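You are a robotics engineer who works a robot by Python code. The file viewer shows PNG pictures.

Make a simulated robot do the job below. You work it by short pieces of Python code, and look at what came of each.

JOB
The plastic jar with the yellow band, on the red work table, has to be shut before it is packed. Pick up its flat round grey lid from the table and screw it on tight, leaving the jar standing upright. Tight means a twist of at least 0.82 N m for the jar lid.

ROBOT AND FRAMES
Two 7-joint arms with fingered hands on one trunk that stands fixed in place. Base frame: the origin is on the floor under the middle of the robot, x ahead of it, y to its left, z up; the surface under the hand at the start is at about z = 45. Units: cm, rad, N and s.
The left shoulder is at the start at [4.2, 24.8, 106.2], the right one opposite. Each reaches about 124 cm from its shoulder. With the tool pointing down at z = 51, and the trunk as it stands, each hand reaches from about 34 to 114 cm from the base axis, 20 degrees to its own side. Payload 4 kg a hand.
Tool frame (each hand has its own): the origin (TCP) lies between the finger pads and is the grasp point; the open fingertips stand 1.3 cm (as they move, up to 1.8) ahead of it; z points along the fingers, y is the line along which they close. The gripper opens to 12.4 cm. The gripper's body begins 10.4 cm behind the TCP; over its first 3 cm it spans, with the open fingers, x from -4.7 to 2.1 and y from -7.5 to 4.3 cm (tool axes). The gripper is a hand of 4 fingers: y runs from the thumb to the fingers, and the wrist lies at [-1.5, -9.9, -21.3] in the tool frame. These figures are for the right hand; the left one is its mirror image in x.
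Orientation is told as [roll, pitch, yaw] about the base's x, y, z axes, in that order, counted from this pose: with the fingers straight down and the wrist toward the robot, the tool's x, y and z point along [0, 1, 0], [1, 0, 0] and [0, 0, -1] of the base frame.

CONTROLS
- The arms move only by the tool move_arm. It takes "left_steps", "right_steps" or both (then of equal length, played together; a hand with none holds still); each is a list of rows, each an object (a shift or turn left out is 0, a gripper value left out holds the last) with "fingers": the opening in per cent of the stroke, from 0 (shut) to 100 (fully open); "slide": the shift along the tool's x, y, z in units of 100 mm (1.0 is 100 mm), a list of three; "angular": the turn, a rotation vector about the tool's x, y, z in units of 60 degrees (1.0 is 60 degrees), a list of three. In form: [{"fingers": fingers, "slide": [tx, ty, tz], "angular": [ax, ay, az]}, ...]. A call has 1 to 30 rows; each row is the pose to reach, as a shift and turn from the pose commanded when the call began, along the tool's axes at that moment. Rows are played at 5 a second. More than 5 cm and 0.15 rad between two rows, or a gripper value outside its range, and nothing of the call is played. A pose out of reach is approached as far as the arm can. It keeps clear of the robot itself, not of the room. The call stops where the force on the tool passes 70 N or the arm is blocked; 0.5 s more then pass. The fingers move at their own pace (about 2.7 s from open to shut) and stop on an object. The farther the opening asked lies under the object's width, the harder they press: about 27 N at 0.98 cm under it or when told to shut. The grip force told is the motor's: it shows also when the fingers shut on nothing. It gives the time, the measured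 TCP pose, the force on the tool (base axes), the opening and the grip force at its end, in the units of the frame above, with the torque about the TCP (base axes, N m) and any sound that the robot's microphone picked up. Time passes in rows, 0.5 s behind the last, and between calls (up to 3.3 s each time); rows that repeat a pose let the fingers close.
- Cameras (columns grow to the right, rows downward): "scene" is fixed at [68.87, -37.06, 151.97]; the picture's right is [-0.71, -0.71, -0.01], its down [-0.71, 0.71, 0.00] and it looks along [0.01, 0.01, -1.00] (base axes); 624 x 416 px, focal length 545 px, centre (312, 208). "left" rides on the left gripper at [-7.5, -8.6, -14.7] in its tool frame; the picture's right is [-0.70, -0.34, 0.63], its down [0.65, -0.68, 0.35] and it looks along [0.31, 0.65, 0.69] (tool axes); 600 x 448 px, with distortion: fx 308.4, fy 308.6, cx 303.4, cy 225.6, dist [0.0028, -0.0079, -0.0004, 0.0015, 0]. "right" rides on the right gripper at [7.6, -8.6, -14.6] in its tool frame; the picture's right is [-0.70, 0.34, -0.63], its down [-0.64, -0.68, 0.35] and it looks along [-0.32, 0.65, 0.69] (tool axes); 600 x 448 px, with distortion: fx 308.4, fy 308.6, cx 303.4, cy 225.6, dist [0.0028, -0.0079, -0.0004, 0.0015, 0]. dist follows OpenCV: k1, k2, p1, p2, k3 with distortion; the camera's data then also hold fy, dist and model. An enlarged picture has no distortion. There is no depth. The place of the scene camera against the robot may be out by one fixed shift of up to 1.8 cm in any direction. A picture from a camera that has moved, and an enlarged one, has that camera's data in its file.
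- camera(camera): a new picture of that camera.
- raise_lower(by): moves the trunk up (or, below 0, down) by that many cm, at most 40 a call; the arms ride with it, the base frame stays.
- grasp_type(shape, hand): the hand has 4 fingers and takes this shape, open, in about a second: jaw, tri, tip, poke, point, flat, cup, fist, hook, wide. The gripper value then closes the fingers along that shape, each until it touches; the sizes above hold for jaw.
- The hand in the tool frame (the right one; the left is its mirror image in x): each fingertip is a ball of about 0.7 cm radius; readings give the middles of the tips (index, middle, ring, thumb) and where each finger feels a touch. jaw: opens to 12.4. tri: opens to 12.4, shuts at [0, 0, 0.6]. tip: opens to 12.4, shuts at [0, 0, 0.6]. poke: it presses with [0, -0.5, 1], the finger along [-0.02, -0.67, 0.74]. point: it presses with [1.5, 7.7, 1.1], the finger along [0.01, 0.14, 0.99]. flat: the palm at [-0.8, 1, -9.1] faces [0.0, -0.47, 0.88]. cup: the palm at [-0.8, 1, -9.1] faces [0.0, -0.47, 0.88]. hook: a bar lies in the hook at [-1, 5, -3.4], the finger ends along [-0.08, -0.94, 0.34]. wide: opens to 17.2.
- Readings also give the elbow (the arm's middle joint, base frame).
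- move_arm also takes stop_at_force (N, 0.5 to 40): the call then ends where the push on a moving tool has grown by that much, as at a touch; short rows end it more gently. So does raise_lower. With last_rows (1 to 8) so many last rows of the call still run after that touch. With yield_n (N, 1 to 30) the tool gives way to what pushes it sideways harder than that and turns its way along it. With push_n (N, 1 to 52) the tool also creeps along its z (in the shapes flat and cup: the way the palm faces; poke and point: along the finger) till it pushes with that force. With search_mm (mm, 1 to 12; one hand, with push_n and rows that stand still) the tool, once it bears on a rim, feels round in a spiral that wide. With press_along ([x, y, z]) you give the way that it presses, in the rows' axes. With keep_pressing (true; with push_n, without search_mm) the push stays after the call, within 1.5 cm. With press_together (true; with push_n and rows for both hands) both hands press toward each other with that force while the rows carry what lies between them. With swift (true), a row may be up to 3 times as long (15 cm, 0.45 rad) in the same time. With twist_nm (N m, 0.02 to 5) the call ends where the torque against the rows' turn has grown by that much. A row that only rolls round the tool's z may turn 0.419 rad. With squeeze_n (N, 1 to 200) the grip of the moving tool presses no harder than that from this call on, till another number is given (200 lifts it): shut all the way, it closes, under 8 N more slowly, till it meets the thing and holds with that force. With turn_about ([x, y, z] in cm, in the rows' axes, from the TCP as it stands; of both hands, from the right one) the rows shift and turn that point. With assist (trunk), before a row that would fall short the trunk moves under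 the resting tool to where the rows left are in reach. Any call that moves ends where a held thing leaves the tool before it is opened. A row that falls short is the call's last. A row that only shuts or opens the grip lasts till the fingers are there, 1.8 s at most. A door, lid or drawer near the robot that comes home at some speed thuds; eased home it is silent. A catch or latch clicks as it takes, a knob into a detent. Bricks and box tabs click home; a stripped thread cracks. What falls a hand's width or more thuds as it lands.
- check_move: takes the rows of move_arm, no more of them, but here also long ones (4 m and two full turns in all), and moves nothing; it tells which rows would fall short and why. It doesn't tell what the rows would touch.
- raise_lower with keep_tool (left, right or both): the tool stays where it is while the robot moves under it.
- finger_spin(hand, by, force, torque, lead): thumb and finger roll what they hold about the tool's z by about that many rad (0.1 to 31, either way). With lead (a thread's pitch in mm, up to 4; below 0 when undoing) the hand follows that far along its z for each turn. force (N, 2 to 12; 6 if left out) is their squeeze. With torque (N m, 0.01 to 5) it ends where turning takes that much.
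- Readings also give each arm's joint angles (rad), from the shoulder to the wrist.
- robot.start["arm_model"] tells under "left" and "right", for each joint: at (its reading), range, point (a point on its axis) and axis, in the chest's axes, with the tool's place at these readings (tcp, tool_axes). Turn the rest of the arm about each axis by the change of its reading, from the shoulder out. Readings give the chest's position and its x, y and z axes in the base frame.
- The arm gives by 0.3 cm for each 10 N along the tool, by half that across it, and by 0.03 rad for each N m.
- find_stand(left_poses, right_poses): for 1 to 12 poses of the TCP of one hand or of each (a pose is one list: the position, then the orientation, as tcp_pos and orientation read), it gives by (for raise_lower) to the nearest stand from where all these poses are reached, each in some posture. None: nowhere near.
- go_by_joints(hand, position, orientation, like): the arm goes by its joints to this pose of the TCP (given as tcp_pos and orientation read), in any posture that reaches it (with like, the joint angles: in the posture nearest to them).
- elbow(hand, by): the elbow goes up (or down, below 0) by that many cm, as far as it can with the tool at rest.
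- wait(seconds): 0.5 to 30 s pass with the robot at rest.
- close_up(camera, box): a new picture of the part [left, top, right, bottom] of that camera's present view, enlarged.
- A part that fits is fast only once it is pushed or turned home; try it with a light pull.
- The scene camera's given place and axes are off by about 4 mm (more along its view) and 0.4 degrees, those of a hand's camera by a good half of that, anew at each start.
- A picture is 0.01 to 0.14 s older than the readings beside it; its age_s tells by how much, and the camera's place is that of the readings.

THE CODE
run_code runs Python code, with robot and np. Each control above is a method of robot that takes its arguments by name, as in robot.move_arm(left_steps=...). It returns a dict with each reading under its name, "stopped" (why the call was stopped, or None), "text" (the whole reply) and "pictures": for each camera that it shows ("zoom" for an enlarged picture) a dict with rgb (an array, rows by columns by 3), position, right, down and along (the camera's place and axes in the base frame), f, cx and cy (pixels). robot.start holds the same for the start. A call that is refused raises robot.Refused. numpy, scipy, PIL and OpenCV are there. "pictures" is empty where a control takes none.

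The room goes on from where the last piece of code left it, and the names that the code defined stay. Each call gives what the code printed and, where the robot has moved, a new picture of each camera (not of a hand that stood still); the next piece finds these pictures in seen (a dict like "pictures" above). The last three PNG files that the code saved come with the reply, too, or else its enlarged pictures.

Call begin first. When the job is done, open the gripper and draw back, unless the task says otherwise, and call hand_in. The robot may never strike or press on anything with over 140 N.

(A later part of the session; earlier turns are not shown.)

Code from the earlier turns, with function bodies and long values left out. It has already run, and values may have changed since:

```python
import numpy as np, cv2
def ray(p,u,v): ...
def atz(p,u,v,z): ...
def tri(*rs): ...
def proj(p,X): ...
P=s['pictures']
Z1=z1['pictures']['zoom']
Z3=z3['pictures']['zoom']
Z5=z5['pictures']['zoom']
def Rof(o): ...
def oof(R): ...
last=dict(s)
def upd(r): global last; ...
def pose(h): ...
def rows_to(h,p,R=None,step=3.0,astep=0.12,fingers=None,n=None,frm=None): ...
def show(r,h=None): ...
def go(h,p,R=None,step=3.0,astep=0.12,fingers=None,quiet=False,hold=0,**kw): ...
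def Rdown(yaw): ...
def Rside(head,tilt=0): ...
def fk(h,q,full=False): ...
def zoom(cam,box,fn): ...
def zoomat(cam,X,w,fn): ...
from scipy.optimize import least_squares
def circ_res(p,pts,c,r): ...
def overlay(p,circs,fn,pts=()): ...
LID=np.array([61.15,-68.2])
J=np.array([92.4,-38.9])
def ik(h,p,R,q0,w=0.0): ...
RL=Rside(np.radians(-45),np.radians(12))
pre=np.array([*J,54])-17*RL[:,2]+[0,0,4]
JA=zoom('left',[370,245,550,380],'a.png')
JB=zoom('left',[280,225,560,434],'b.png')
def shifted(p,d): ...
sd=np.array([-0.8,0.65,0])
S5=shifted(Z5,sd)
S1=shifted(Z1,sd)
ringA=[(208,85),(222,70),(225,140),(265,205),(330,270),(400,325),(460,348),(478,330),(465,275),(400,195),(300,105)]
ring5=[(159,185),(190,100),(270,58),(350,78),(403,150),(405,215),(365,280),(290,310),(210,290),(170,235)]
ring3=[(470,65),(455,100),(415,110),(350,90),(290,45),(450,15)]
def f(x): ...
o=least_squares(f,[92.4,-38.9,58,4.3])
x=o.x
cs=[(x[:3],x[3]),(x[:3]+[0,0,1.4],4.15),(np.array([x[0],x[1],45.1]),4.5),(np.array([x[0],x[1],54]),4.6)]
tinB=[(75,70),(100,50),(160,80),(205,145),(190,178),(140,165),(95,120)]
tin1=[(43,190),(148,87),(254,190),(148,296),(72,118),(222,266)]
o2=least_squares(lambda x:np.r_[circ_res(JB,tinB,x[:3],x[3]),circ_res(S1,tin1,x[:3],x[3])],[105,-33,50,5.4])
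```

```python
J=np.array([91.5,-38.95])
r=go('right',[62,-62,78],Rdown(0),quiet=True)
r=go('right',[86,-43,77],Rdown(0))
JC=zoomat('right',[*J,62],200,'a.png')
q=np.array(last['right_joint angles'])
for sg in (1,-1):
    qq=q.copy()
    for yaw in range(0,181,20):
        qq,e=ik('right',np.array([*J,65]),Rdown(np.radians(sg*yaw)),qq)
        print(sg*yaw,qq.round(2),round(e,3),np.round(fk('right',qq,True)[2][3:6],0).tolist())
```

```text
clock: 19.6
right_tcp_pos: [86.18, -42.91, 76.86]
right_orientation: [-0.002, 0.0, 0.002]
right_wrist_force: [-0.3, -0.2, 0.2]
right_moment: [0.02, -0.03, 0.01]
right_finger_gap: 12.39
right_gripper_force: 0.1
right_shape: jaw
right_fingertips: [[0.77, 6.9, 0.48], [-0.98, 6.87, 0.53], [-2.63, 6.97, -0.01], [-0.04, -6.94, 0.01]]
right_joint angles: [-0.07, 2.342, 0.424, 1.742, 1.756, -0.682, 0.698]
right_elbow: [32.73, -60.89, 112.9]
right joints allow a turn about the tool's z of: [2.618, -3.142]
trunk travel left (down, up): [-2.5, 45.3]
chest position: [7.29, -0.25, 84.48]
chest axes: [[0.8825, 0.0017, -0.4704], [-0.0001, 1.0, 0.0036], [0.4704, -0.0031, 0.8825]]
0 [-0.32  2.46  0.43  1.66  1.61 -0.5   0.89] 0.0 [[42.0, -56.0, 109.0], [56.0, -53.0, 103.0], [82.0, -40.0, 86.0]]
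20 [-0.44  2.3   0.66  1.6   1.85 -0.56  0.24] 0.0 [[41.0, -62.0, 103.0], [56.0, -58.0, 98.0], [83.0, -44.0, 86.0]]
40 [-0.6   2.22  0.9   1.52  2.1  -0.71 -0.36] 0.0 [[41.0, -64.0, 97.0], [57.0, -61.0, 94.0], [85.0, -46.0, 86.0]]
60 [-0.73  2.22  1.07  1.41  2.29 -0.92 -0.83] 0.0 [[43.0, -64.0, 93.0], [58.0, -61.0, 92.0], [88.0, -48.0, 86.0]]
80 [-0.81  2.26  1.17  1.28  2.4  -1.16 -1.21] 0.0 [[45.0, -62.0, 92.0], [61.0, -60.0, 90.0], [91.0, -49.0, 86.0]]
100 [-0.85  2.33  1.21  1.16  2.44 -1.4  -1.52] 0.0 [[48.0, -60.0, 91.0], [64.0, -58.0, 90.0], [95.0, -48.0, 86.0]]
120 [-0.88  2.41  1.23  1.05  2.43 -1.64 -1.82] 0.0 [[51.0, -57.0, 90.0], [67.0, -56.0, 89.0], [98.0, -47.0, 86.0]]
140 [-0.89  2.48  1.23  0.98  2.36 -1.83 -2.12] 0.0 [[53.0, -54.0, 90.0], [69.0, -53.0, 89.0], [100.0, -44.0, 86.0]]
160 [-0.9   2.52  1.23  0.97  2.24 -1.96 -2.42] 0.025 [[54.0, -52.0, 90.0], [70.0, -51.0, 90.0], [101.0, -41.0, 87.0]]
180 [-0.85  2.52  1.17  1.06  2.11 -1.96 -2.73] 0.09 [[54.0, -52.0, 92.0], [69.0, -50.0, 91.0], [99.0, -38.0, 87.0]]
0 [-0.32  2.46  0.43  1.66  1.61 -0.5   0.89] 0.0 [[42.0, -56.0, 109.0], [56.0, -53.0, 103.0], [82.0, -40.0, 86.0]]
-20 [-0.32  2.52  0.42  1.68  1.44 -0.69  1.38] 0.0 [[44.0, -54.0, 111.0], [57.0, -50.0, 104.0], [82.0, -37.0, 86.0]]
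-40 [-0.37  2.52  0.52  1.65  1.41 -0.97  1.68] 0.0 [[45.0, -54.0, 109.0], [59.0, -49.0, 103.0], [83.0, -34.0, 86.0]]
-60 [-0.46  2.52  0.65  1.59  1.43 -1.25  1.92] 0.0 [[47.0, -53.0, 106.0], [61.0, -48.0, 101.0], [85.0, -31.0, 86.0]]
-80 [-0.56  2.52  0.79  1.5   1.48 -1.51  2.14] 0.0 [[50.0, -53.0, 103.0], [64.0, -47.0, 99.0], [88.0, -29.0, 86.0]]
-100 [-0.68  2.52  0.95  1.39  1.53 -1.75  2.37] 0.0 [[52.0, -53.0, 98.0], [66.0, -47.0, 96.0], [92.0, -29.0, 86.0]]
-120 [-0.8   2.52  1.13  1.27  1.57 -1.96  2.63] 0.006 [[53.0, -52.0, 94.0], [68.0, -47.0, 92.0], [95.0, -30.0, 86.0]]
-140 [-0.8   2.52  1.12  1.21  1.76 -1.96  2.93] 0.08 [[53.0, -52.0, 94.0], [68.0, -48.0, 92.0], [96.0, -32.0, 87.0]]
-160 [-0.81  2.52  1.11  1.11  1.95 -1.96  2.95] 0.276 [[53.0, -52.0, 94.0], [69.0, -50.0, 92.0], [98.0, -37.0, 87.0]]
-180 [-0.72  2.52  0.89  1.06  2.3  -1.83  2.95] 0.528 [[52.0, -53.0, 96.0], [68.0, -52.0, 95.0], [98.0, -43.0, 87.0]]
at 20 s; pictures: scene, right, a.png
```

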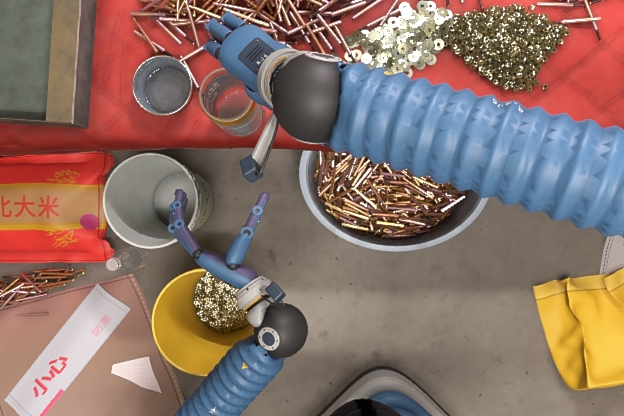

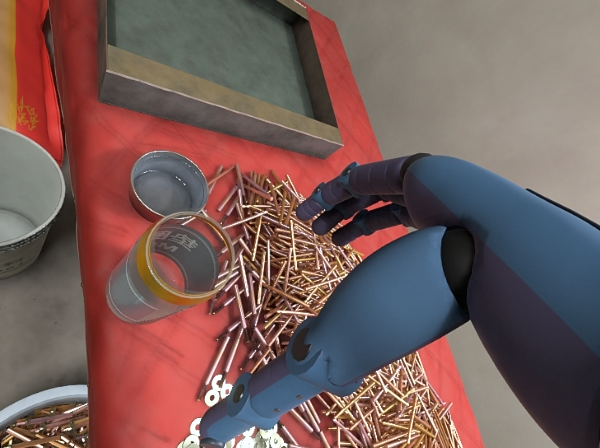

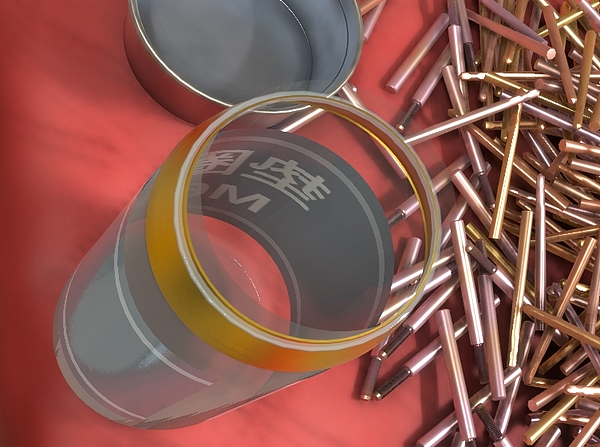

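```python
ringC=[(173,220),(183,165),(220,115),(290,91),(360,110),(415,160),(441,230),(425,290),(380,335),(320,351),(250,332),(195,285)]
botC=[(52,335),(62,375),(100,413),(150,428)]
def f(x):
    c=x[:3]
    return np.r_[circ_res(JA,ringA,c,x[3])*np.array(0.5),circ_res(JC,ringC,c,x[3])]
o=least_squares(f,[91.4,-38.9,63,4.3]);print(o.x,np.round(o.fun,2))
x=o.x
print(np.round(circ_res(JC,botC,np.array([x[0],x[1],45.2]),4.5),2))
o=least_squares(lambda x:np.r_[circ_res(Z3,ring3,x[:3],x[3]),circ_res(JC,ringC,x[:3],x[3])],[91.4,-38.9,63,4.3]);print(o.x,np.round(o.fun,2))
cs=[(x[:3],x[3]),(x[:3]+[0,0,1.4],4.1),(np.array([x[0],x[1],45.1]),4.5),(np.array([x[0],x[1],54]),4.6)]
overlay(JC,cs,'a.png');overlay(JA,cs,'b.png');overlay(Z3,cs,'c.png')
```

```text
[ 91.48202349 -39.02347395  63.24326931   4.35171223] [-0.01 -0.03  0.08  0.24  0.11  0.02 -0.07 -0.05  0.25  0.13  0.01 -0.02
 -0.04  0.02  0.04 -0.09 -0.11  0.05 -0.   -0.02 -0.04 -0.1  -0.03]
[-0.07 -0.09 -0.12 -0.05]
[ 91.71705477 -39.06103455  62.73706834   4.44106422] [ 0.03 -0.26 -0.13  0.21  0.34  0.32 -0.07 -0.09 -0.01  0.01 -0.1  -0.1
  0.08  0.02 -0.01 -0.05 -0.13 -0.06]
at 20 s; pictures: a.png, b.png, c.png
```

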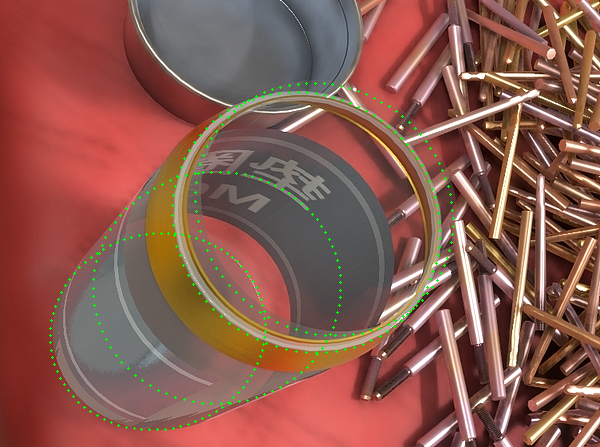

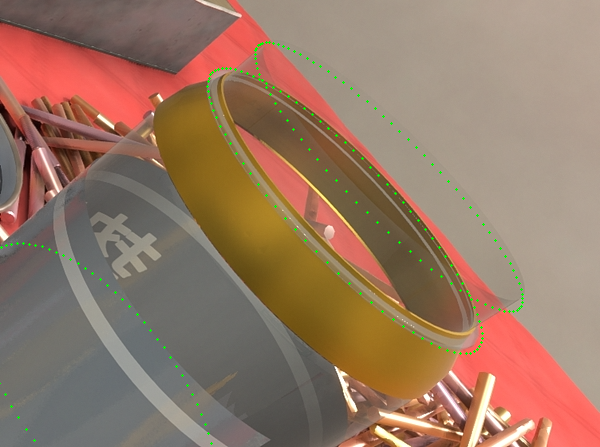

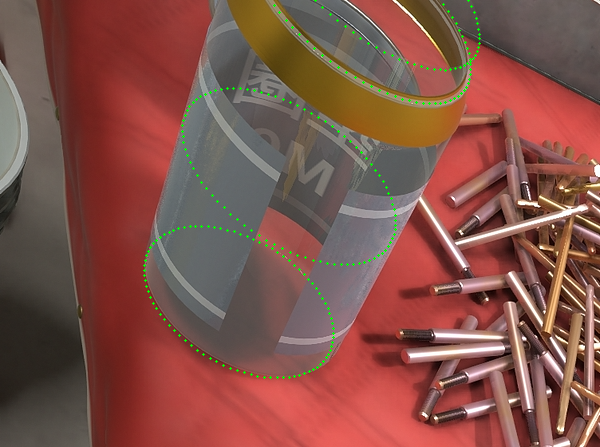

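```python
J=np.array([91.5,-39.05])
r=upd(robot.move_arm(left_steps=[{'fingers':73}]*4,right_steps=[{'fingers':70}]*4))
for k in ('left_finger_gap','left_fingertips','right_finger_gap','right_fingertips'): print(k,r[k])
z=zoom('scene',[140,175,320,295],'a.png')
```

```text
left_finger_gap 9.05
left_fingertips [[-0.78, 5.15, 0.52], [0.92, 5.38, 0.57], [2.59, 5.35, 0.02], [-0.06, -5.41, 0.59]]
right_finger_gap 8.76
right_fingertips [[0.84, 5.01, 0.58], [-0.94, 4.97, 0.47], [-2.55, 5.21, 0.0], [-0.03, -5.2, 0.44]]
at 21 s; pictures: scene, right, left, a.png
```

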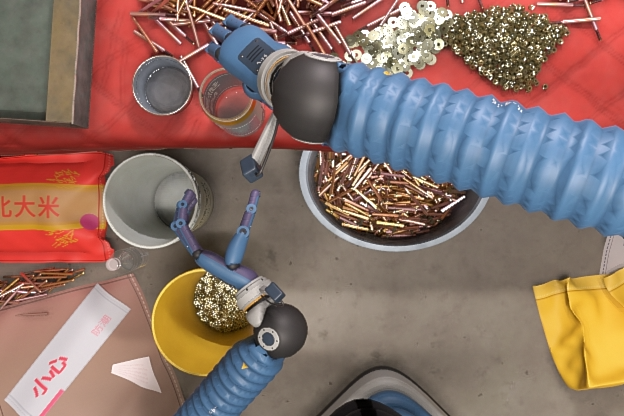

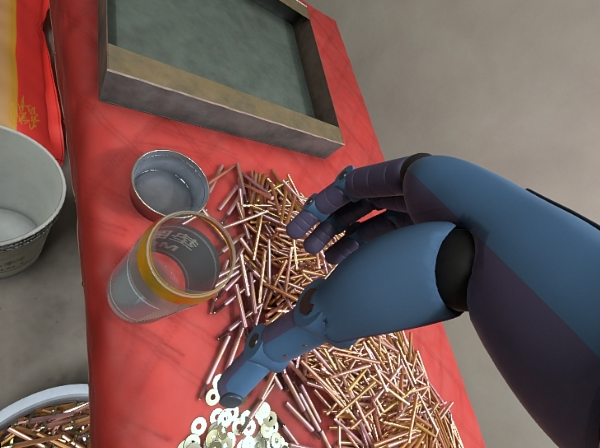

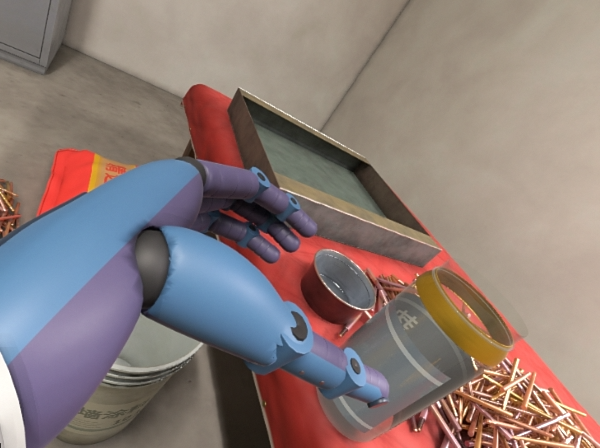

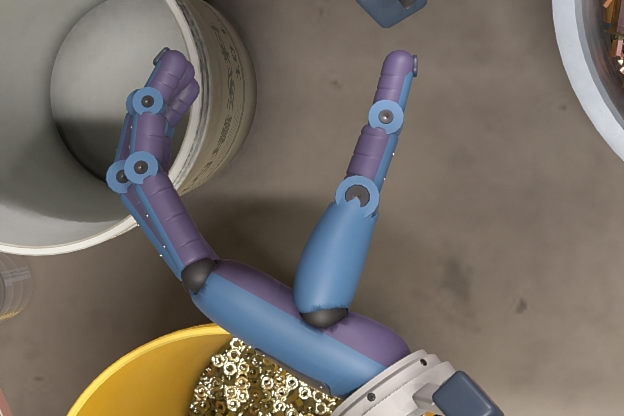

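```python
r=upd(robot.move_arm(left_steps=[{'fingers':100}]*2,right_steps=[{'fingers':100}]*2))
RL=Rside(np.radians(-45),np.radians(10))
PG=np.array([*J,55.5])-RL@np.array([0,0.25,-0.55])
print(PG)
r=go('left',PG-13*RL[:,2],RL,step=2,quiet=True)
r=go('left',PG-6*RL[:,2],RL,step=1.5,stop_at_force=4)
```

```text
[ 91.70622364 -39.60977703  55.4044935 ]
clock: 27.9
left_tcp_pos: [87.45, -35.35, 56.52]
left_orientation: [-1.395, 0.006, 0.79]
left_wrist_force: [0.6, -0.9, 0.5]
left_moment: [0.04, 0.04, 0.0]
left_finger_gap: 11.81
left_gripper_force: 0.0
left_shape: jaw
left_fingertips: [[-0.8, 6.8, 0.57], [0.87, 6.85, 0.52], [2.67, 7.01, -0.02], [-0.08, -6.96, 0.11]]
left_joint angles: [1.468, -0.037, -1.353, 1.475, -0.428, -1.297, 2.85]
left_elbow: [53.77, 19.58, 54.67]
left joints allow a turn about the tool's z of: [4.189, -1.396]
trunk travel left (down, up): [-2.5, 45.3]
chest position: [7.37, -0.35, 84.31]
chest axes: [[0.8822, 0.002, -0.4709], [0.0, 1.0, 0.0041], [0.4709, -0.0036, 0.8822]]
at 28 s; pictures: scene, right, left
```

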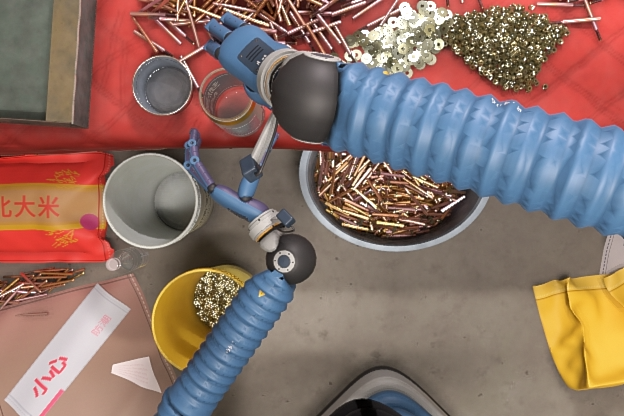

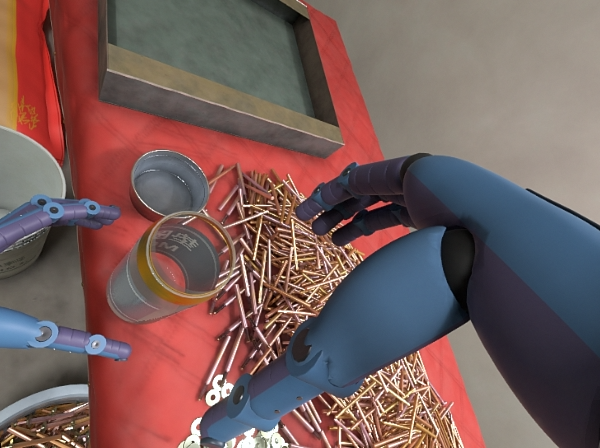

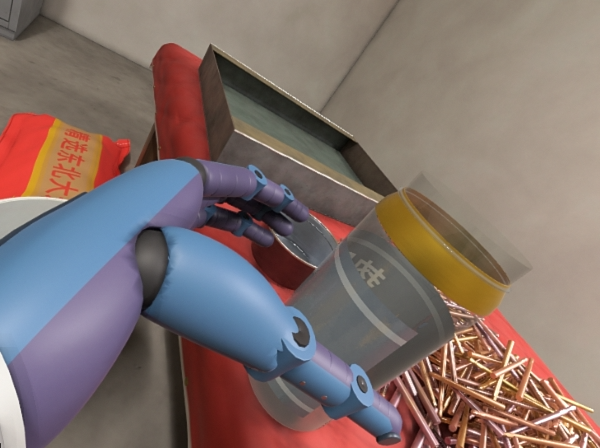

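```python
JD=zoomat('left',[*J,63],220,'c.png')
r=go('left',PG,RL,step=1.0,stop_at_force=3,hold=1)
def tips(h):
    p,R=pose(h);return p+np.array(last[h+'_fingertips'])@R.T
print(tips('left'), np.linalg.norm(tips('left')[:,:2]-J,axis=1))
z=zoomat('right',[*J,57],240,'a.png')
overlay(z,cs,'a.png',tips('left'))
overlay(JD,cs,'c.png')
```

```text
clock: 34.7
left_tcp_pos: [91.75, -39.77, 55.34]
left_orientation: [-1.39, -0.004, 0.789]
left_wrist_force: [0.6, 0.3, 0.8]
left_moment: [0.01, -0.03, 0.01]
left_finger_gap: 11.81
left_gripper_force: 0.0
left_shape: jaw
left_fingertips: [[-0.8, 6.8, 0.57], [0.87, 6.85, 0.52], [2.67, 7.01, -0.02], [-0.08, -6.96, 0.11]]
left_joint angles: [1.543, -0.129, -1.407, 1.264, -0.394, -1.218, 2.934]
left_elbow: [55.01, 14.76, 57.96]
left joints allow a turn about the tool's z of: [3.665, -1.396]
trunk travel left (down, up): [-2.5, 45.3]
chest position: [7.4, -0.31, 84.18]
chest axes: [[0.8811, 0.0021, -0.4729], [0.0, 1.0, 0.0045], [0.4729, -0.0039, 0.8811]]
[[ 97.03899909 -35.44276922  56.05166171]
 [ 96.83082796 -35.15642654  54.41808506]
 [ 96.34162048 -34.43583561  52.74517599]
 [ 86.93316557 -44.7956582   55.37107624]] [6.6100397  6.60133631 6.68818375 7.33952075]
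at 36 s; pictures: scene, left, a.png, c.png
```

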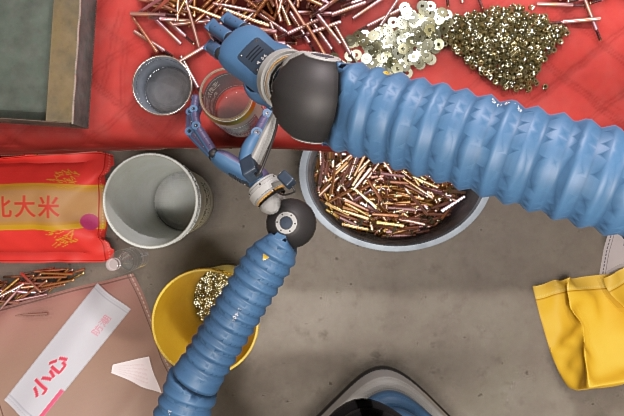

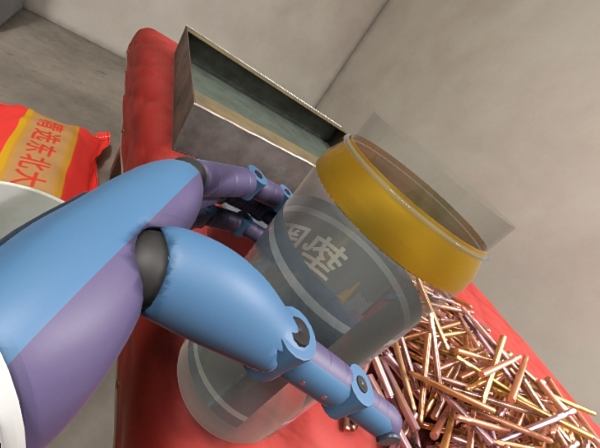

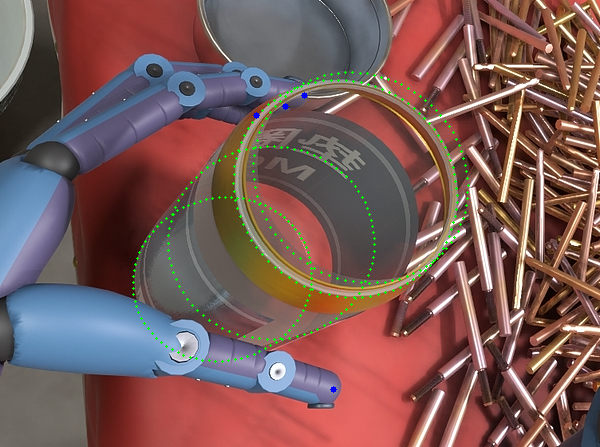

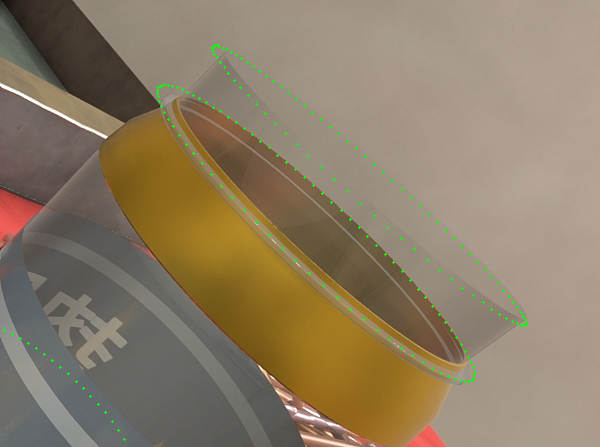

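```python
r=upd(robot.move_arm(left_steps=[{'fingers':0}]*12,squeeze_n=4));show(r,'left')
print(tips('left'), np.linalg.norm(tips('left')[:,:2]-J,axis=1))
z=zoomat('right',[*J,57],240,'a.png')
overlay(z,cs,'a.png',tips('left'))
```

```text
clock: 41.3
left_tcp_pos: [91.73, -39.78, 55.33]
left_orientation: [-1.391, -0.004, 0.789]
left_wrist_force: [0.3, 0.3, -0.5]
left_mean force: [0.02, -0.01, 0.03]
left_moment: [-0.01, 0.0, 0.03]
left_finger_gap: 8.81
left_gripper_force: 4.5
left_shape: jaw
left_fingertips: [[-0.81, 5.02, 0.5], [0.91, 5.12, 0.52], [2.55, 5.08, 0.03], [-0.04, -6.07, 0.34]]
left_touch: [[-0.76, 4.57, 0.55], [0.94, 4.57, 0.5], [2.52, 4.53, 0.11], [-0.19, -4.09, -1.87]]
left_joint angles: [1.543, -0.129, -1.407, 1.264, -0.394, -1.218, 2.934]
left_elbow: [55.01, 14.76, 57.96]
left joints allow a turn about the tool's z of: [3.665, -1.396]
trunk travel left (down, up): [-2.5, 45.3]
chest position: [7.4, -0.31, 84.18]
chest axes: [[0.8811, 0.0021, -0.4728], [0.0, 1.0, 0.0045], [0.4729, -0.0039, 0.8811]]
[[ 95.71674408 -36.66825352  56.0576026 ]
 [ 95.58766424 -36.38962783  54.36216575]
 [ 95.01353417 -35.86738316  52.83608084]
 [ 87.69591139 -44.32820164  55.28427352]] [4.84289654 4.87714866 4.74067214 6.50618957]
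at 41 s; pictures: scene, left, a.png
```

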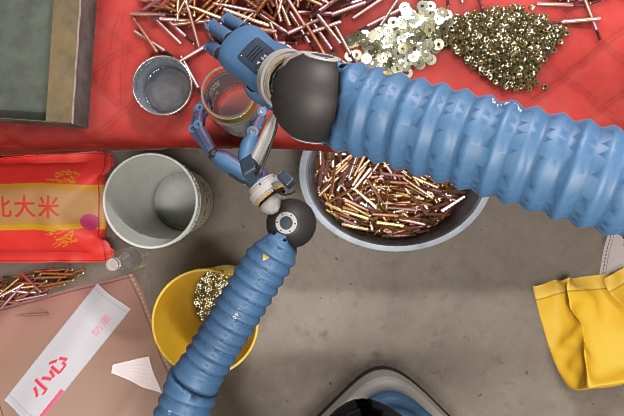

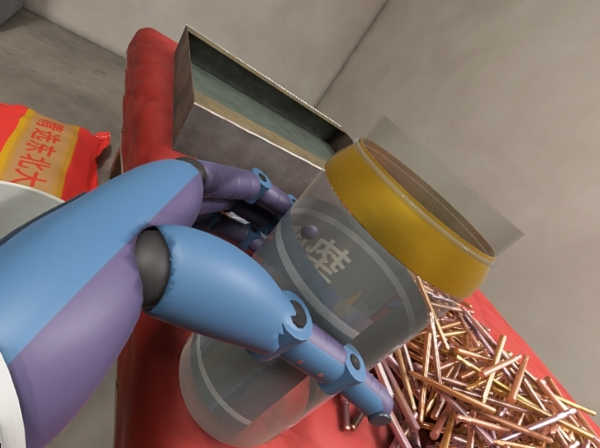

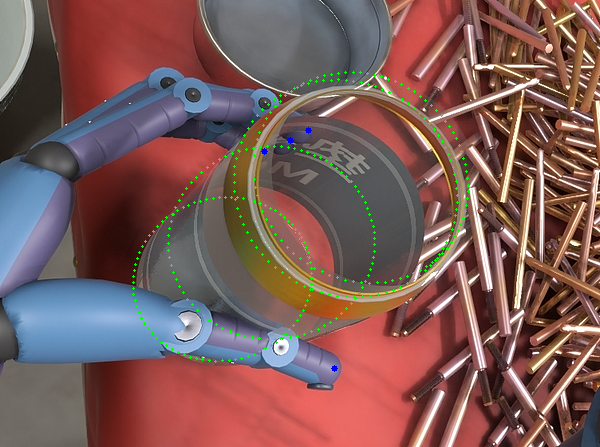

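```python
r=upd(robot.move_arm(left_steps=[{'fingers':0}]*6,squeeze_n=14))
r=upd(robot.move_arm(left_steps=[{'fingers':0}]*6,squeeze_n=26));show(r,'left')
JE=zoomat('right',[*J,61],200,'a.png')
JF=zoomat('left',[*J,57],420,'b.png')
```

```text
clock: 45.3
left_tcp_pos: [91.71, -39.74, 55.26]
left_orientation: [-1.392, -0.004, 0.788]
left_wrist_force: [0.0, 0.0, -0.1]
left_mean force: [0.07, 0.22, -0.12]
left_moment: [0.0, -0.05, 0.02]
left_finger_gap: 8.97
left_gripper_force: 26.2
left_shape: jaw
left_fingertips: [[-0.86, 5.37, 0.46], [0.9, 5.27, 0.53], [2.61, 5.17, -0.03], [0.03, -5.8, 0.29]]
left_touch: [[-0.8, 4.92, 0.5], [0.92, 4.74, 0.66], [2.45, 4.8, 0.0], [-0.33, -3.68, -1.68]]
left_joint angles: [1.543, -0.131, -1.407, 1.264, -0.394, -1.22, 2.932]
left_elbow: [55.01, 14.76, 57.96]
left joints allow a turn about the tool's z of: [3.665, -1.396]
trunk travel left (down, up): [-2.5, 45.3]
chest position: [7.4, -0.31, 84.18]
chest axes: [[0.8811, 0.0021, -0.4729], [0.0, 1.0, 0.0045], [0.4729, -0.004, 0.8811]]
at 45 s; pictures: scene, a.png, b.png
```

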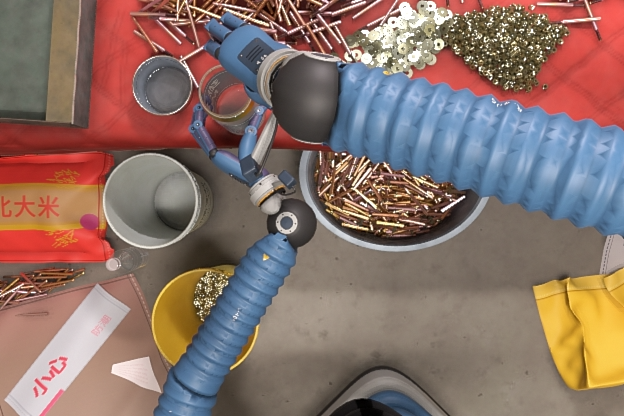

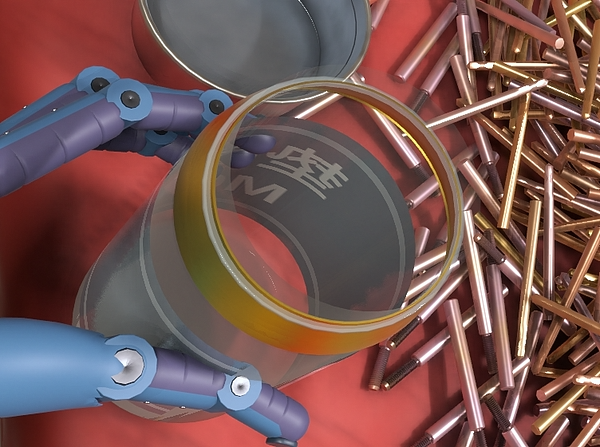

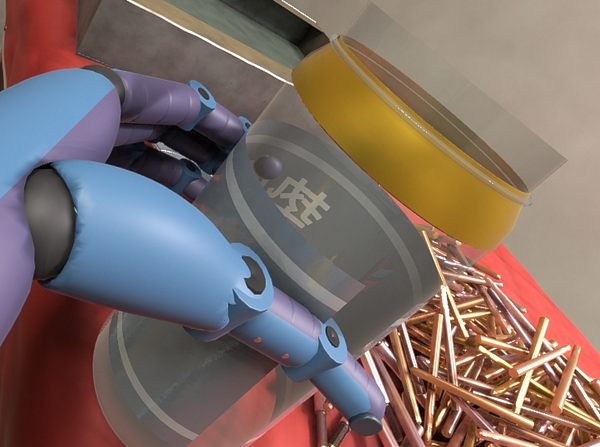

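```python
ringE=[(201,205),(212,150),(250,98),(320,76),(390,97),(440,150),(464,215),(450,275),(405,318),(345,334),(280,316),(222,268)]
o=least_squares(lambda x:circ_res(JE,ringE,np.array([x[0],x[1],63.24]),x[2]),[91.4,-38.9,4.3]);print(o.x,np.round(o.fun,2))
x=o.x
cs=[(np.array([x[0],x[1],63.24]),x[2]),(np.array([x[0],x[1],64.6]),4.1),(np.array([x[0],x[1],45.2]),4.42)]
overlay(JE,cs,'a.png');overlay(JF,cs,'b.png')
JG=zoomat('left',[x[0],x[1],63],260,'c.png');overlay(JG,cs,'c.png')
```

```text
[ 91.99433595 -39.34374211   4.34525859] [ 0.02 -0.06  0.04  0.06 -0.01 -0.14  0.07  0.07 -0.01 -0.01 -0.07  0.04]
at 45 s; pictures: a.png, b.png, c.png
```

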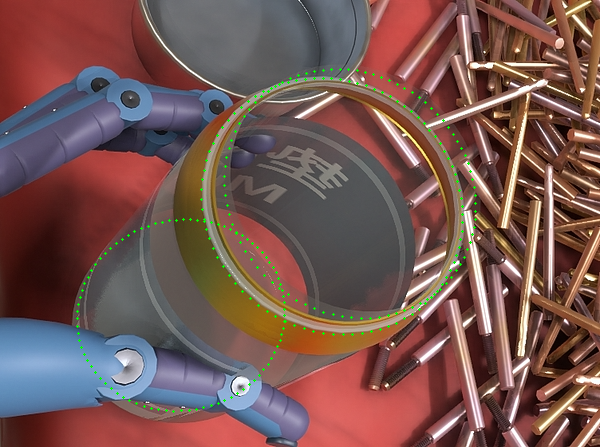

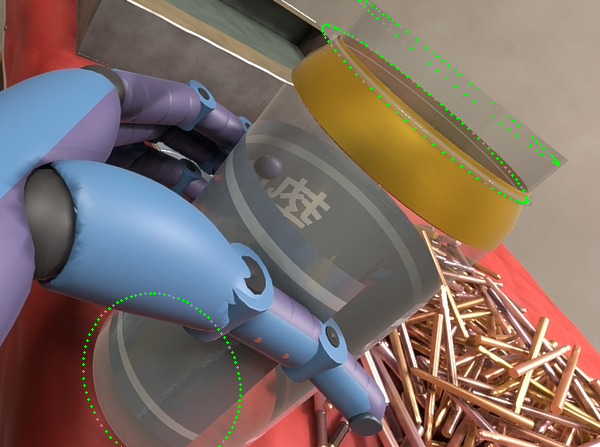

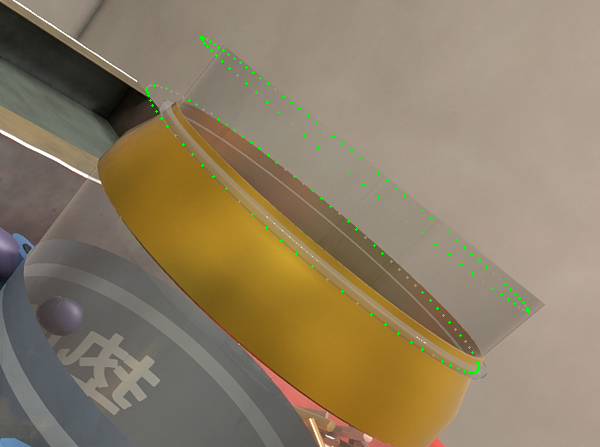

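```python
JN=np.array([92.0,-39.35])
r=go('right',[*LID,72],Rdown(0),quiet=True)
r=upd(robot.grasp_type(shape='tri',hand='right'));print(r['right_fingertips'])
r=go('right',[*LID,52],Rdown(0),fingers=70,hold=2,step=2.5)
LC=zoomat('right',[*LID,46],240,'a.png')
overlay(LC,[(np.array([*LID,46.5]),4.3),(np.array([*LID,45.19]),4.43)],'a.png',tips('right'))
```

```text
[[0.91, 6.9, 0.44], [-0.87, 6.92, 0.57], [-2.38, -1.01, -6.35], [-0.01, -6.88, 0.06]]
clock: 52.4
right_tcp_pos: [61.0, -68.22, 51.86]
right_orientation: [0.001, 0.001, 0.002]
right_wrist_force: [0.4, -0.2, 0.3]
right_mean force: [-0.14, 0.25, -0.44]
right_moment: [0.01, -0.01, -0.01]
right_finger_gap: 8.61
right_gripper_force: 0.0
right_shape: tri
right_fingertips: [[0.85, 4.92, 0.47], [-0.84, 4.93, 0.49], [-2.43, -1.11, -6.76], [-0.02, -5.12, 0.46]]
right_joint angles: [0.859, 1.869, -0.789, 1.99, 1.375, -0.483, 0.447]
right_elbow: [8.14, -75.32, 95.54]
right joints allow a turn about the tool's z of: [1.92, 0.0]
trunk travel left (down, up): [-2.5, 45.3]
chest position: [7.12, -0.45, 84.18]
chest axes: [[0.8822, 0.0028, -0.4709], [0.0, 1.0, 0.0058], [0.4709, -0.0052, 0.8822]]
at 52 s; pictures: scene, right, a.png
```

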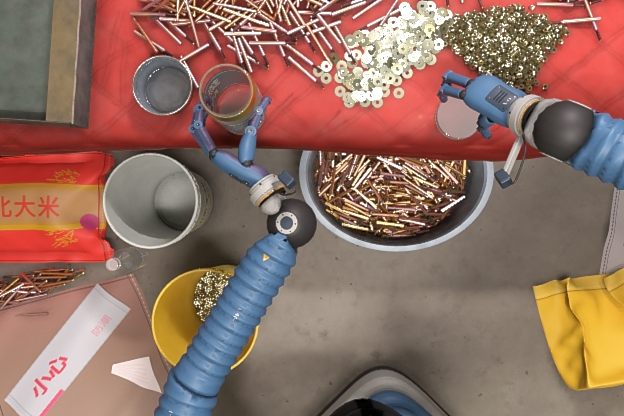

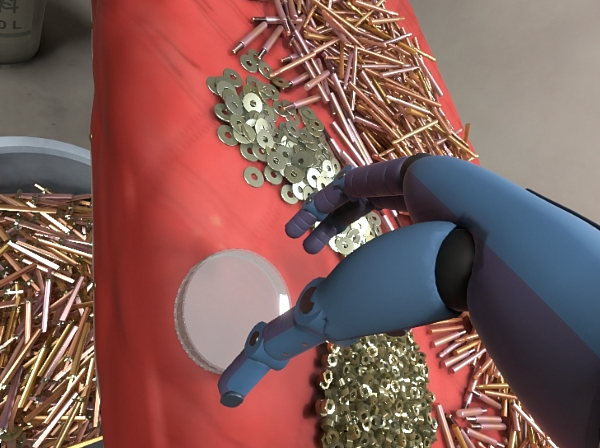

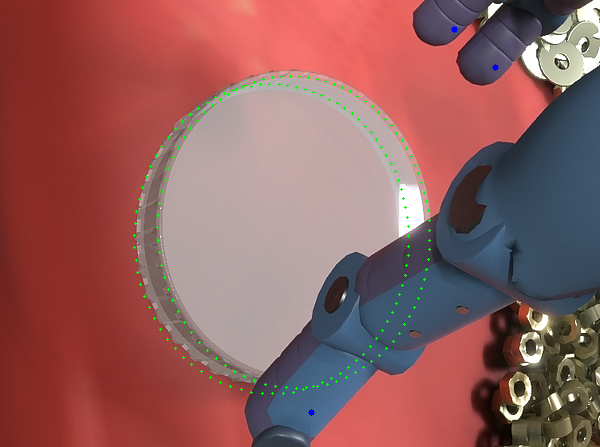

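```python
cal=[]
def grab():
    z=zoomat('right',[*LID,46],220,'tmp.png');cal.append((z,pose('right')));return z
r=go('right',[*LID,55],Rdown(0),fingers=100,hold=3,quiet=True);grab()
for yaw in (45,90,-45,-80):
    rows=rows_to('right',[*LID,55],Rdown(np.radians(yaw)))
    t=robot.check_move(right_steps=rows)['text'];print(yaw,t.split('\n')[0])
```

```text
45 every row is in reach
90 every row is in reach
-45 every row is in reach
-80 every row is in reach
at 53 s; pictures: scene, right, left, tmp.png
```

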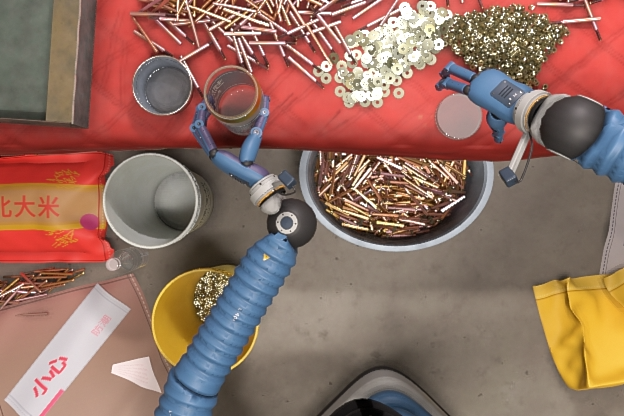

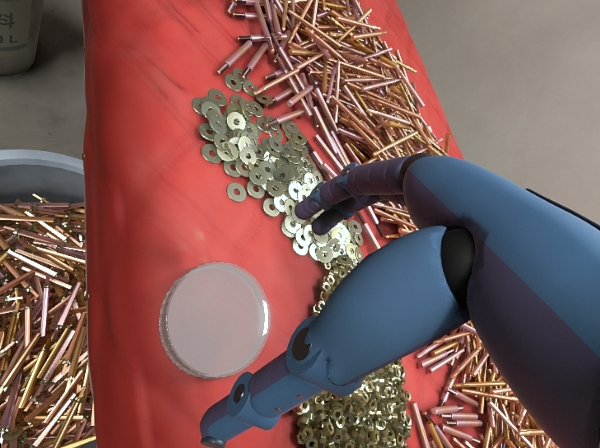

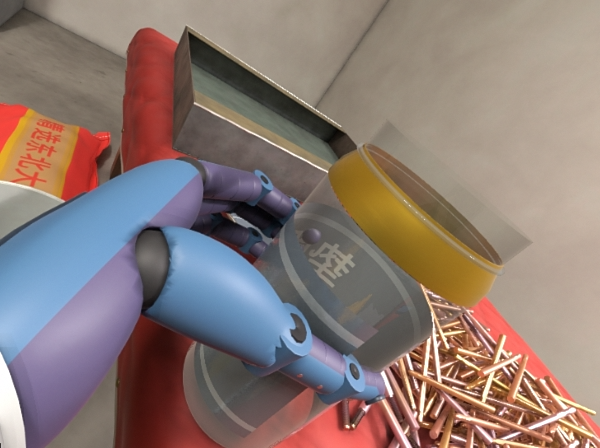

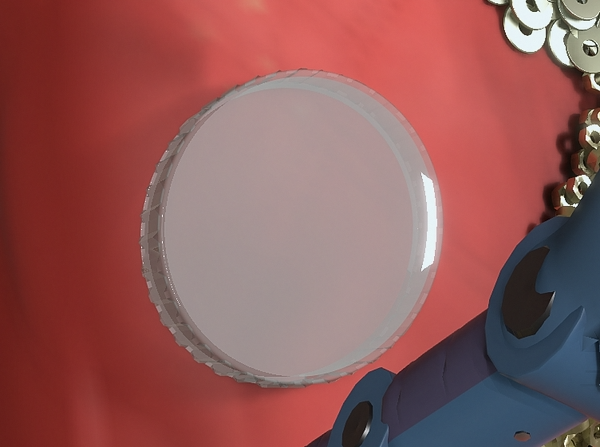

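```python
show(r,'left')
za=zoom('scene',[170,45,305,135],'a.png')
r=upd(robot.wait(seconds=3));show(r,'left')
zb=zoom('scene',[170,45,305,135],'b.png')
```

```text
clock: 53.4
left_tcp_pos: [91.7, -39.74, 55.21]
left_orientation: [-1.391, -0.002, 0.788]
left_wrist_force: [0.2, 0.3, 0.0]
left_mean force: [-0.1, -0.11, -0.54]
left_moment: [0.0, 0.01, -0.03]
left_finger_gap: 8.44
left_gripper_force: 25.9
left_shape: jaw
left_fingertips: [[-0.8, 4.63, 0.56], [0.76, 4.6, 0.53], [2.62, 4.68, 0.11], [0.13, -5.51, 0.57]]
left_touch: [[-0.76, 4.15, 0.46], [0.86, 4.19, 0.55], [2.57, 4.17, 0.1], [0.05, -4.92, -0.75]]
left_joint angles: [1.539, -0.129, -1.405, 1.262, -0.396, -1.216, 2.934]
left_elbow: [55.14, 14.68, 58.15]
trunk travel left (down, up): [-2.5, 45.3]
chest position: [7.13, -0.46, 84.17]
chest axes: [[0.8821, 0.0028, -0.471], [0.0, 1.0, 0.0059], [0.471, -0.0052, 0.8821]]
clock: 56.4
left_tcp_pos: [91.69, -39.73, 55.22]
left_orientation: [-1.39, -0.003, 0.787]
left_wrist_force: [-0.7, -1.3, 0.7]
left_mean force: [-0.25, 0.04, -0.34]
left_moment: [-0.01, -0.02, -0.02]
left_finger_gap: 8.97
left_gripper_force: 26.3
left_shape: jaw
left_fingertips: [[-0.73, 5.2, 0.53], [0.92, 5.14, 0.51], [2.64, 5.11, 0.19], [-0.02, -5.36, 0.51]]
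left_touch: [[-0.72, 4.78, 0.53], [0.93, 4.71, 0.58], [2.67, 4.77, 0.13], [-0.21, -3.75, -1.83]]
left_joint angles: [1.539, -0.129, -1.405, 1.264, -0.396, -1.216, 2.934]
left_elbow: [55.14, 14.68, 58.15]
trunk travel left (down, up): [-2.5, 45.3]
chest position: [7.12, -0.45, 84.18]
chest axes: [[0.8822, 0.0027, -0.4708], [0.0, 1.0, 0.0058], [0.4708, -0.0051, 0.8822]]
at 56 s; pictures: scene, left, a.png, b.png
```

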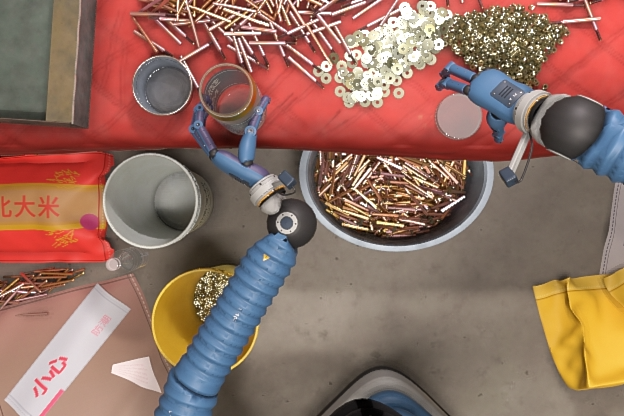

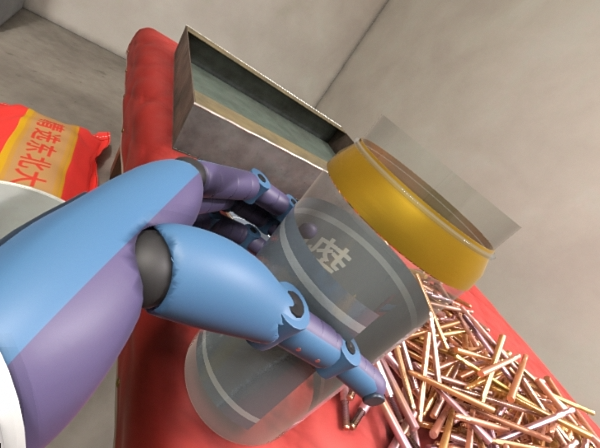

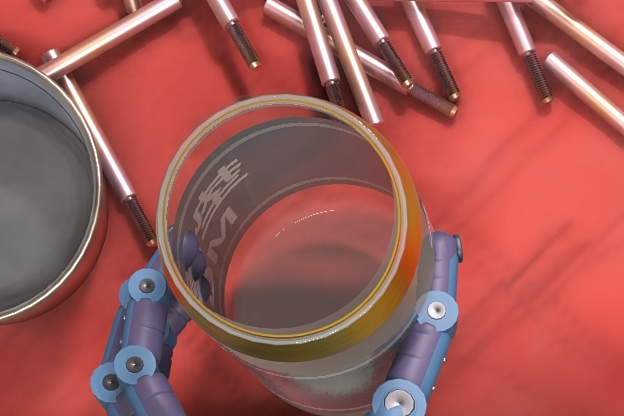

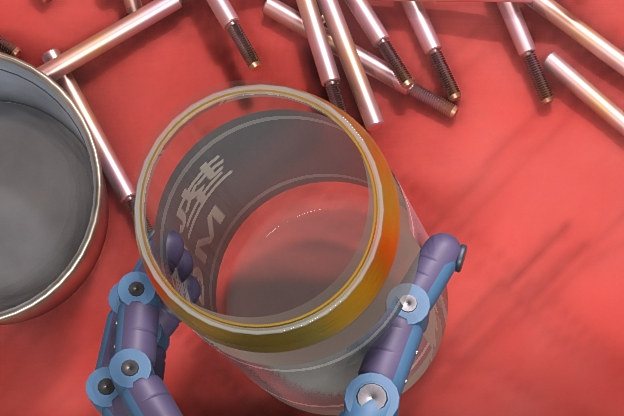

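```python
def samp(n,h='left'):
    for i in range(n):
        r=upd(robot.wait(seconds=0.5))
        print(r['clock'],r[h+'_finger_gap'],r[h+'_gripper_force'],r[h+'_fingertips'][0],r[h+'_fingertips'][3],r.get(h+'_touch'))
samp(8)
r=upd(robot.move_arm(left_steps=[{'fingers':0}]*4,squeeze_n=15))
samp(8)
```

```text
56.9 8.97 26.4 [-0.73, 5.2, 0.53] [-0.02, -5.36, 0.51] [[-0.83, 4.74, 0.43], [0.85, 4.63, 0.44], [2.62, 4.71, 0.04], [-0.25, -3.67, -1.78]]
57.4 8.97 26.4 [-0.73, 5.2, 0.53] [-0.02, -5.36, 0.51] [[-0.84, 4.72, 0.45], [0.87, 4.71, 0.51], [2.57, 4.69, 0.06], [-0.19, -3.78, -1.75]]
57.9 8.97 25.9 [-0.73, 5.2, 0.53] [-0.02, -5.36, 0.51] [[-0.77, 4.76, 0.57], [0.95, 4.74, 0.54], [2.52, 4.73, 0.04], [-0.22, -3.81, -1.74]]
58.5 8.97 26.3 [-0.73, 5.2, 0.53] [-0.02, -5.36, 0.51] [[-0.79, 4.77, 0.54], [0.9, 4.68, 0.48], [2.54, 4.67, 0.08], [-0.14, -3.68, -1.79]]
59.0 8.97 26.0 [-0.73, 5.2, 0.53] [-0.02, -5.36, 0.51] [[-0.77, 4.81, 0.43], [0.87, 4.75, 0.56], [2.65, 4.66, 0.06], [-0.22, -3.71, -1.79]]
59.5 8.96 26.3 [-0.73, 5.2, 0.53] [-0.02, -5.36, 0.51] [[-0.82, 4.78, 0.44], [0.84, 4.73, 0.49], [2.55, 4.69, 0.1], [-0.24, -3.72, -1.89]]
60.0 8.96 26.4 [-0.73, 5.2, 0.53] [-0.02, -5.36, 0.51] [[-0.86, 4.79, 0.47], [0.93, 4.68, 0.52], [2.58, 4.72, 0.05], [-0.2, -3.63, -1.8]]
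60.5 8.96 25.6 [-0.73, 5.2, 0.53] [0.16, -5.21, 0.54] [[-0.78, 4.74, 0.43], [0.94, 4.73, 0.47], [2.59, 4.61, 0.08], [-0.21, -3.74, -1.78]]
62.2 8.64 14.6 [-0.83, 4.94, 0.45] [0.08, -5.85, 0.38] [[-0.73, 4.48, 0.48], [0.93, 4.44, 0.65], [2.59, 4.25, 0.06], [-0.18, -4.0, -1.93]]
62.7 8.64 14.7 [-0.83, 4.94, 0.45] [0.08, -5.85, 0.38] [[-0.8, 4.33, 0.42], [0.88, 4.48, 0.56], [2.61, 4.27, 0.17], [-0.21, -3.97, -1.96]]
63.2 8.63 15.0 [-0.83, 4.94, 0.45] [-0.04, -5.84, 0.39] [[-0.81, 4.44, 0.45], [0.97, 4.38, 0.54], [2.66, 4.33, 0.12], [-0.27, -4.07, -1.91]]
63.7 8.63 14.9 [-0.83, 4.94, 0.45] [-0.13, -5.82, 0.4] [[-0.84, 4.33, 0.47], [0.87, 4.36, 0.57], [2.52, 4.34, 0.12], [-0.32, -4.03, -1.92]]
64.2 8.63 15.1 [-0.83, 4.94, 0.45] [-0.02, -5.95, 0.28] [[-0.76, 4.45, 0.44], [0.87, 4.34, 0.58], [2.58, 4.26, 0.12], [-0.3, -3.98, -1.99]]
64.7 8.63 14.7 [-0.83, 4.94, 0.45] [-0.02, -5.95, 0.28] [[-0.83, 4.4, 0.5], [0.86, 4.41, 0.65], [2.58, 4.36, 0.11], [-0.34, -3.98, -1.85]]
65.2 8.63 14.5 [-0.83, 4.94, 0.45] [-0.04, -5.81, 0.45] [[-0.92, 4.39, 0.51], [0.9, 4.37, 0.63], [2.59, 4.33, 0.08], [-0.18, -4.08, -1.92]]
65.7 8.61 15.1 [-0.84, 4.77, 0.48] [-0.02, -5.7, 0.36] [[-0.85, 4.42, 0.49], [1.0, 4.46, 0.62], [2.63, 4.22, 0.04], [-0.21, -4.02, -1.85]]
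at 66 s; pictures: scene, left
```

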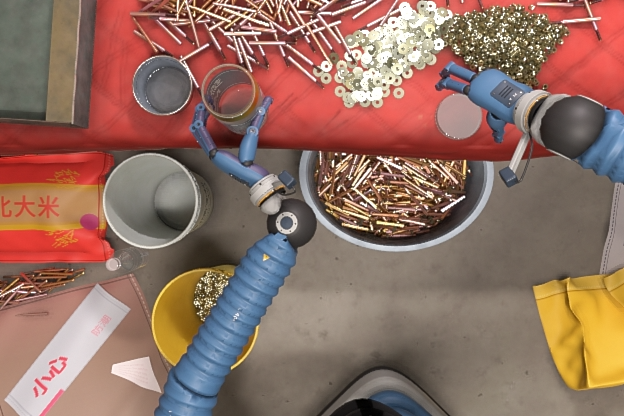

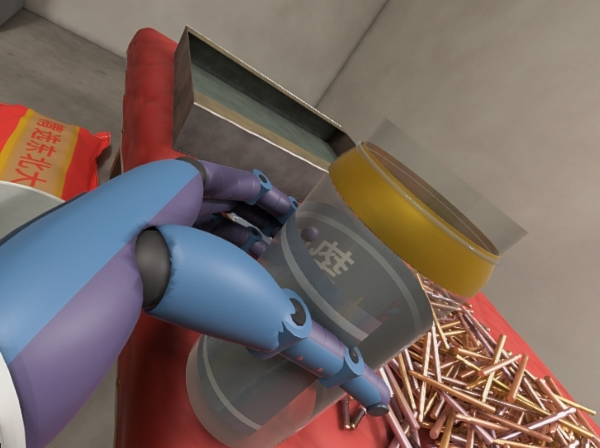

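```python
r=upd(robot.move_arm(left_steps=[{'fingers':0}]*4,squeeze_n=4))
r=upd(robot.move_arm(left_steps=[{'fingers':76},{'fingers':80},{'fingers':85},{'fingers':90},{'fingers':90}]));show(r,'left')
za=zoom('scene',[170,45,305,135],'a.png')
JH=zoomat('left',[*JN,57],420,'b.png')
```

```text
clock: 69.9
left_tcp_pos: [91.57, -39.8, 55.26]
left_orientation: [-1.39, -0.004, 0.788]
left_wrist_force: [0.0, 0.0, 0.1]
left_mean force: [-0.1, 0.02, -0.12]
left_moment: [-0.01, 0.0, 0.0]
left_finger_gap: 11.11
left_gripper_force: 0.1
left_shape: jaw
left_fingertips: [[-0.84, 6.31, 0.5], [0.84, 6.26, 0.5], [2.55, 6.4, 0.0], [0.03, -6.49, 0.3]]
left_joint angles: [1.539, -0.129, -1.405, 1.262, -0.396, -1.216, 2.934]
left_elbow: [55.14, 14.68, 58.15]
left joints allow a turn about the tool's z of: [3.665, -1.396]
trunk travel left (down, up): [-2.5, 45.3]
chest position: [7.12, -0.45, 84.18]
chest axes: [[0.8822, 0.0028, -0.4709], [0.0, 1.0, 0.0058], [0.4709, -0.0052, 0.8822]]
at 70 s; pictures: scene, left, a.png, b.png
```

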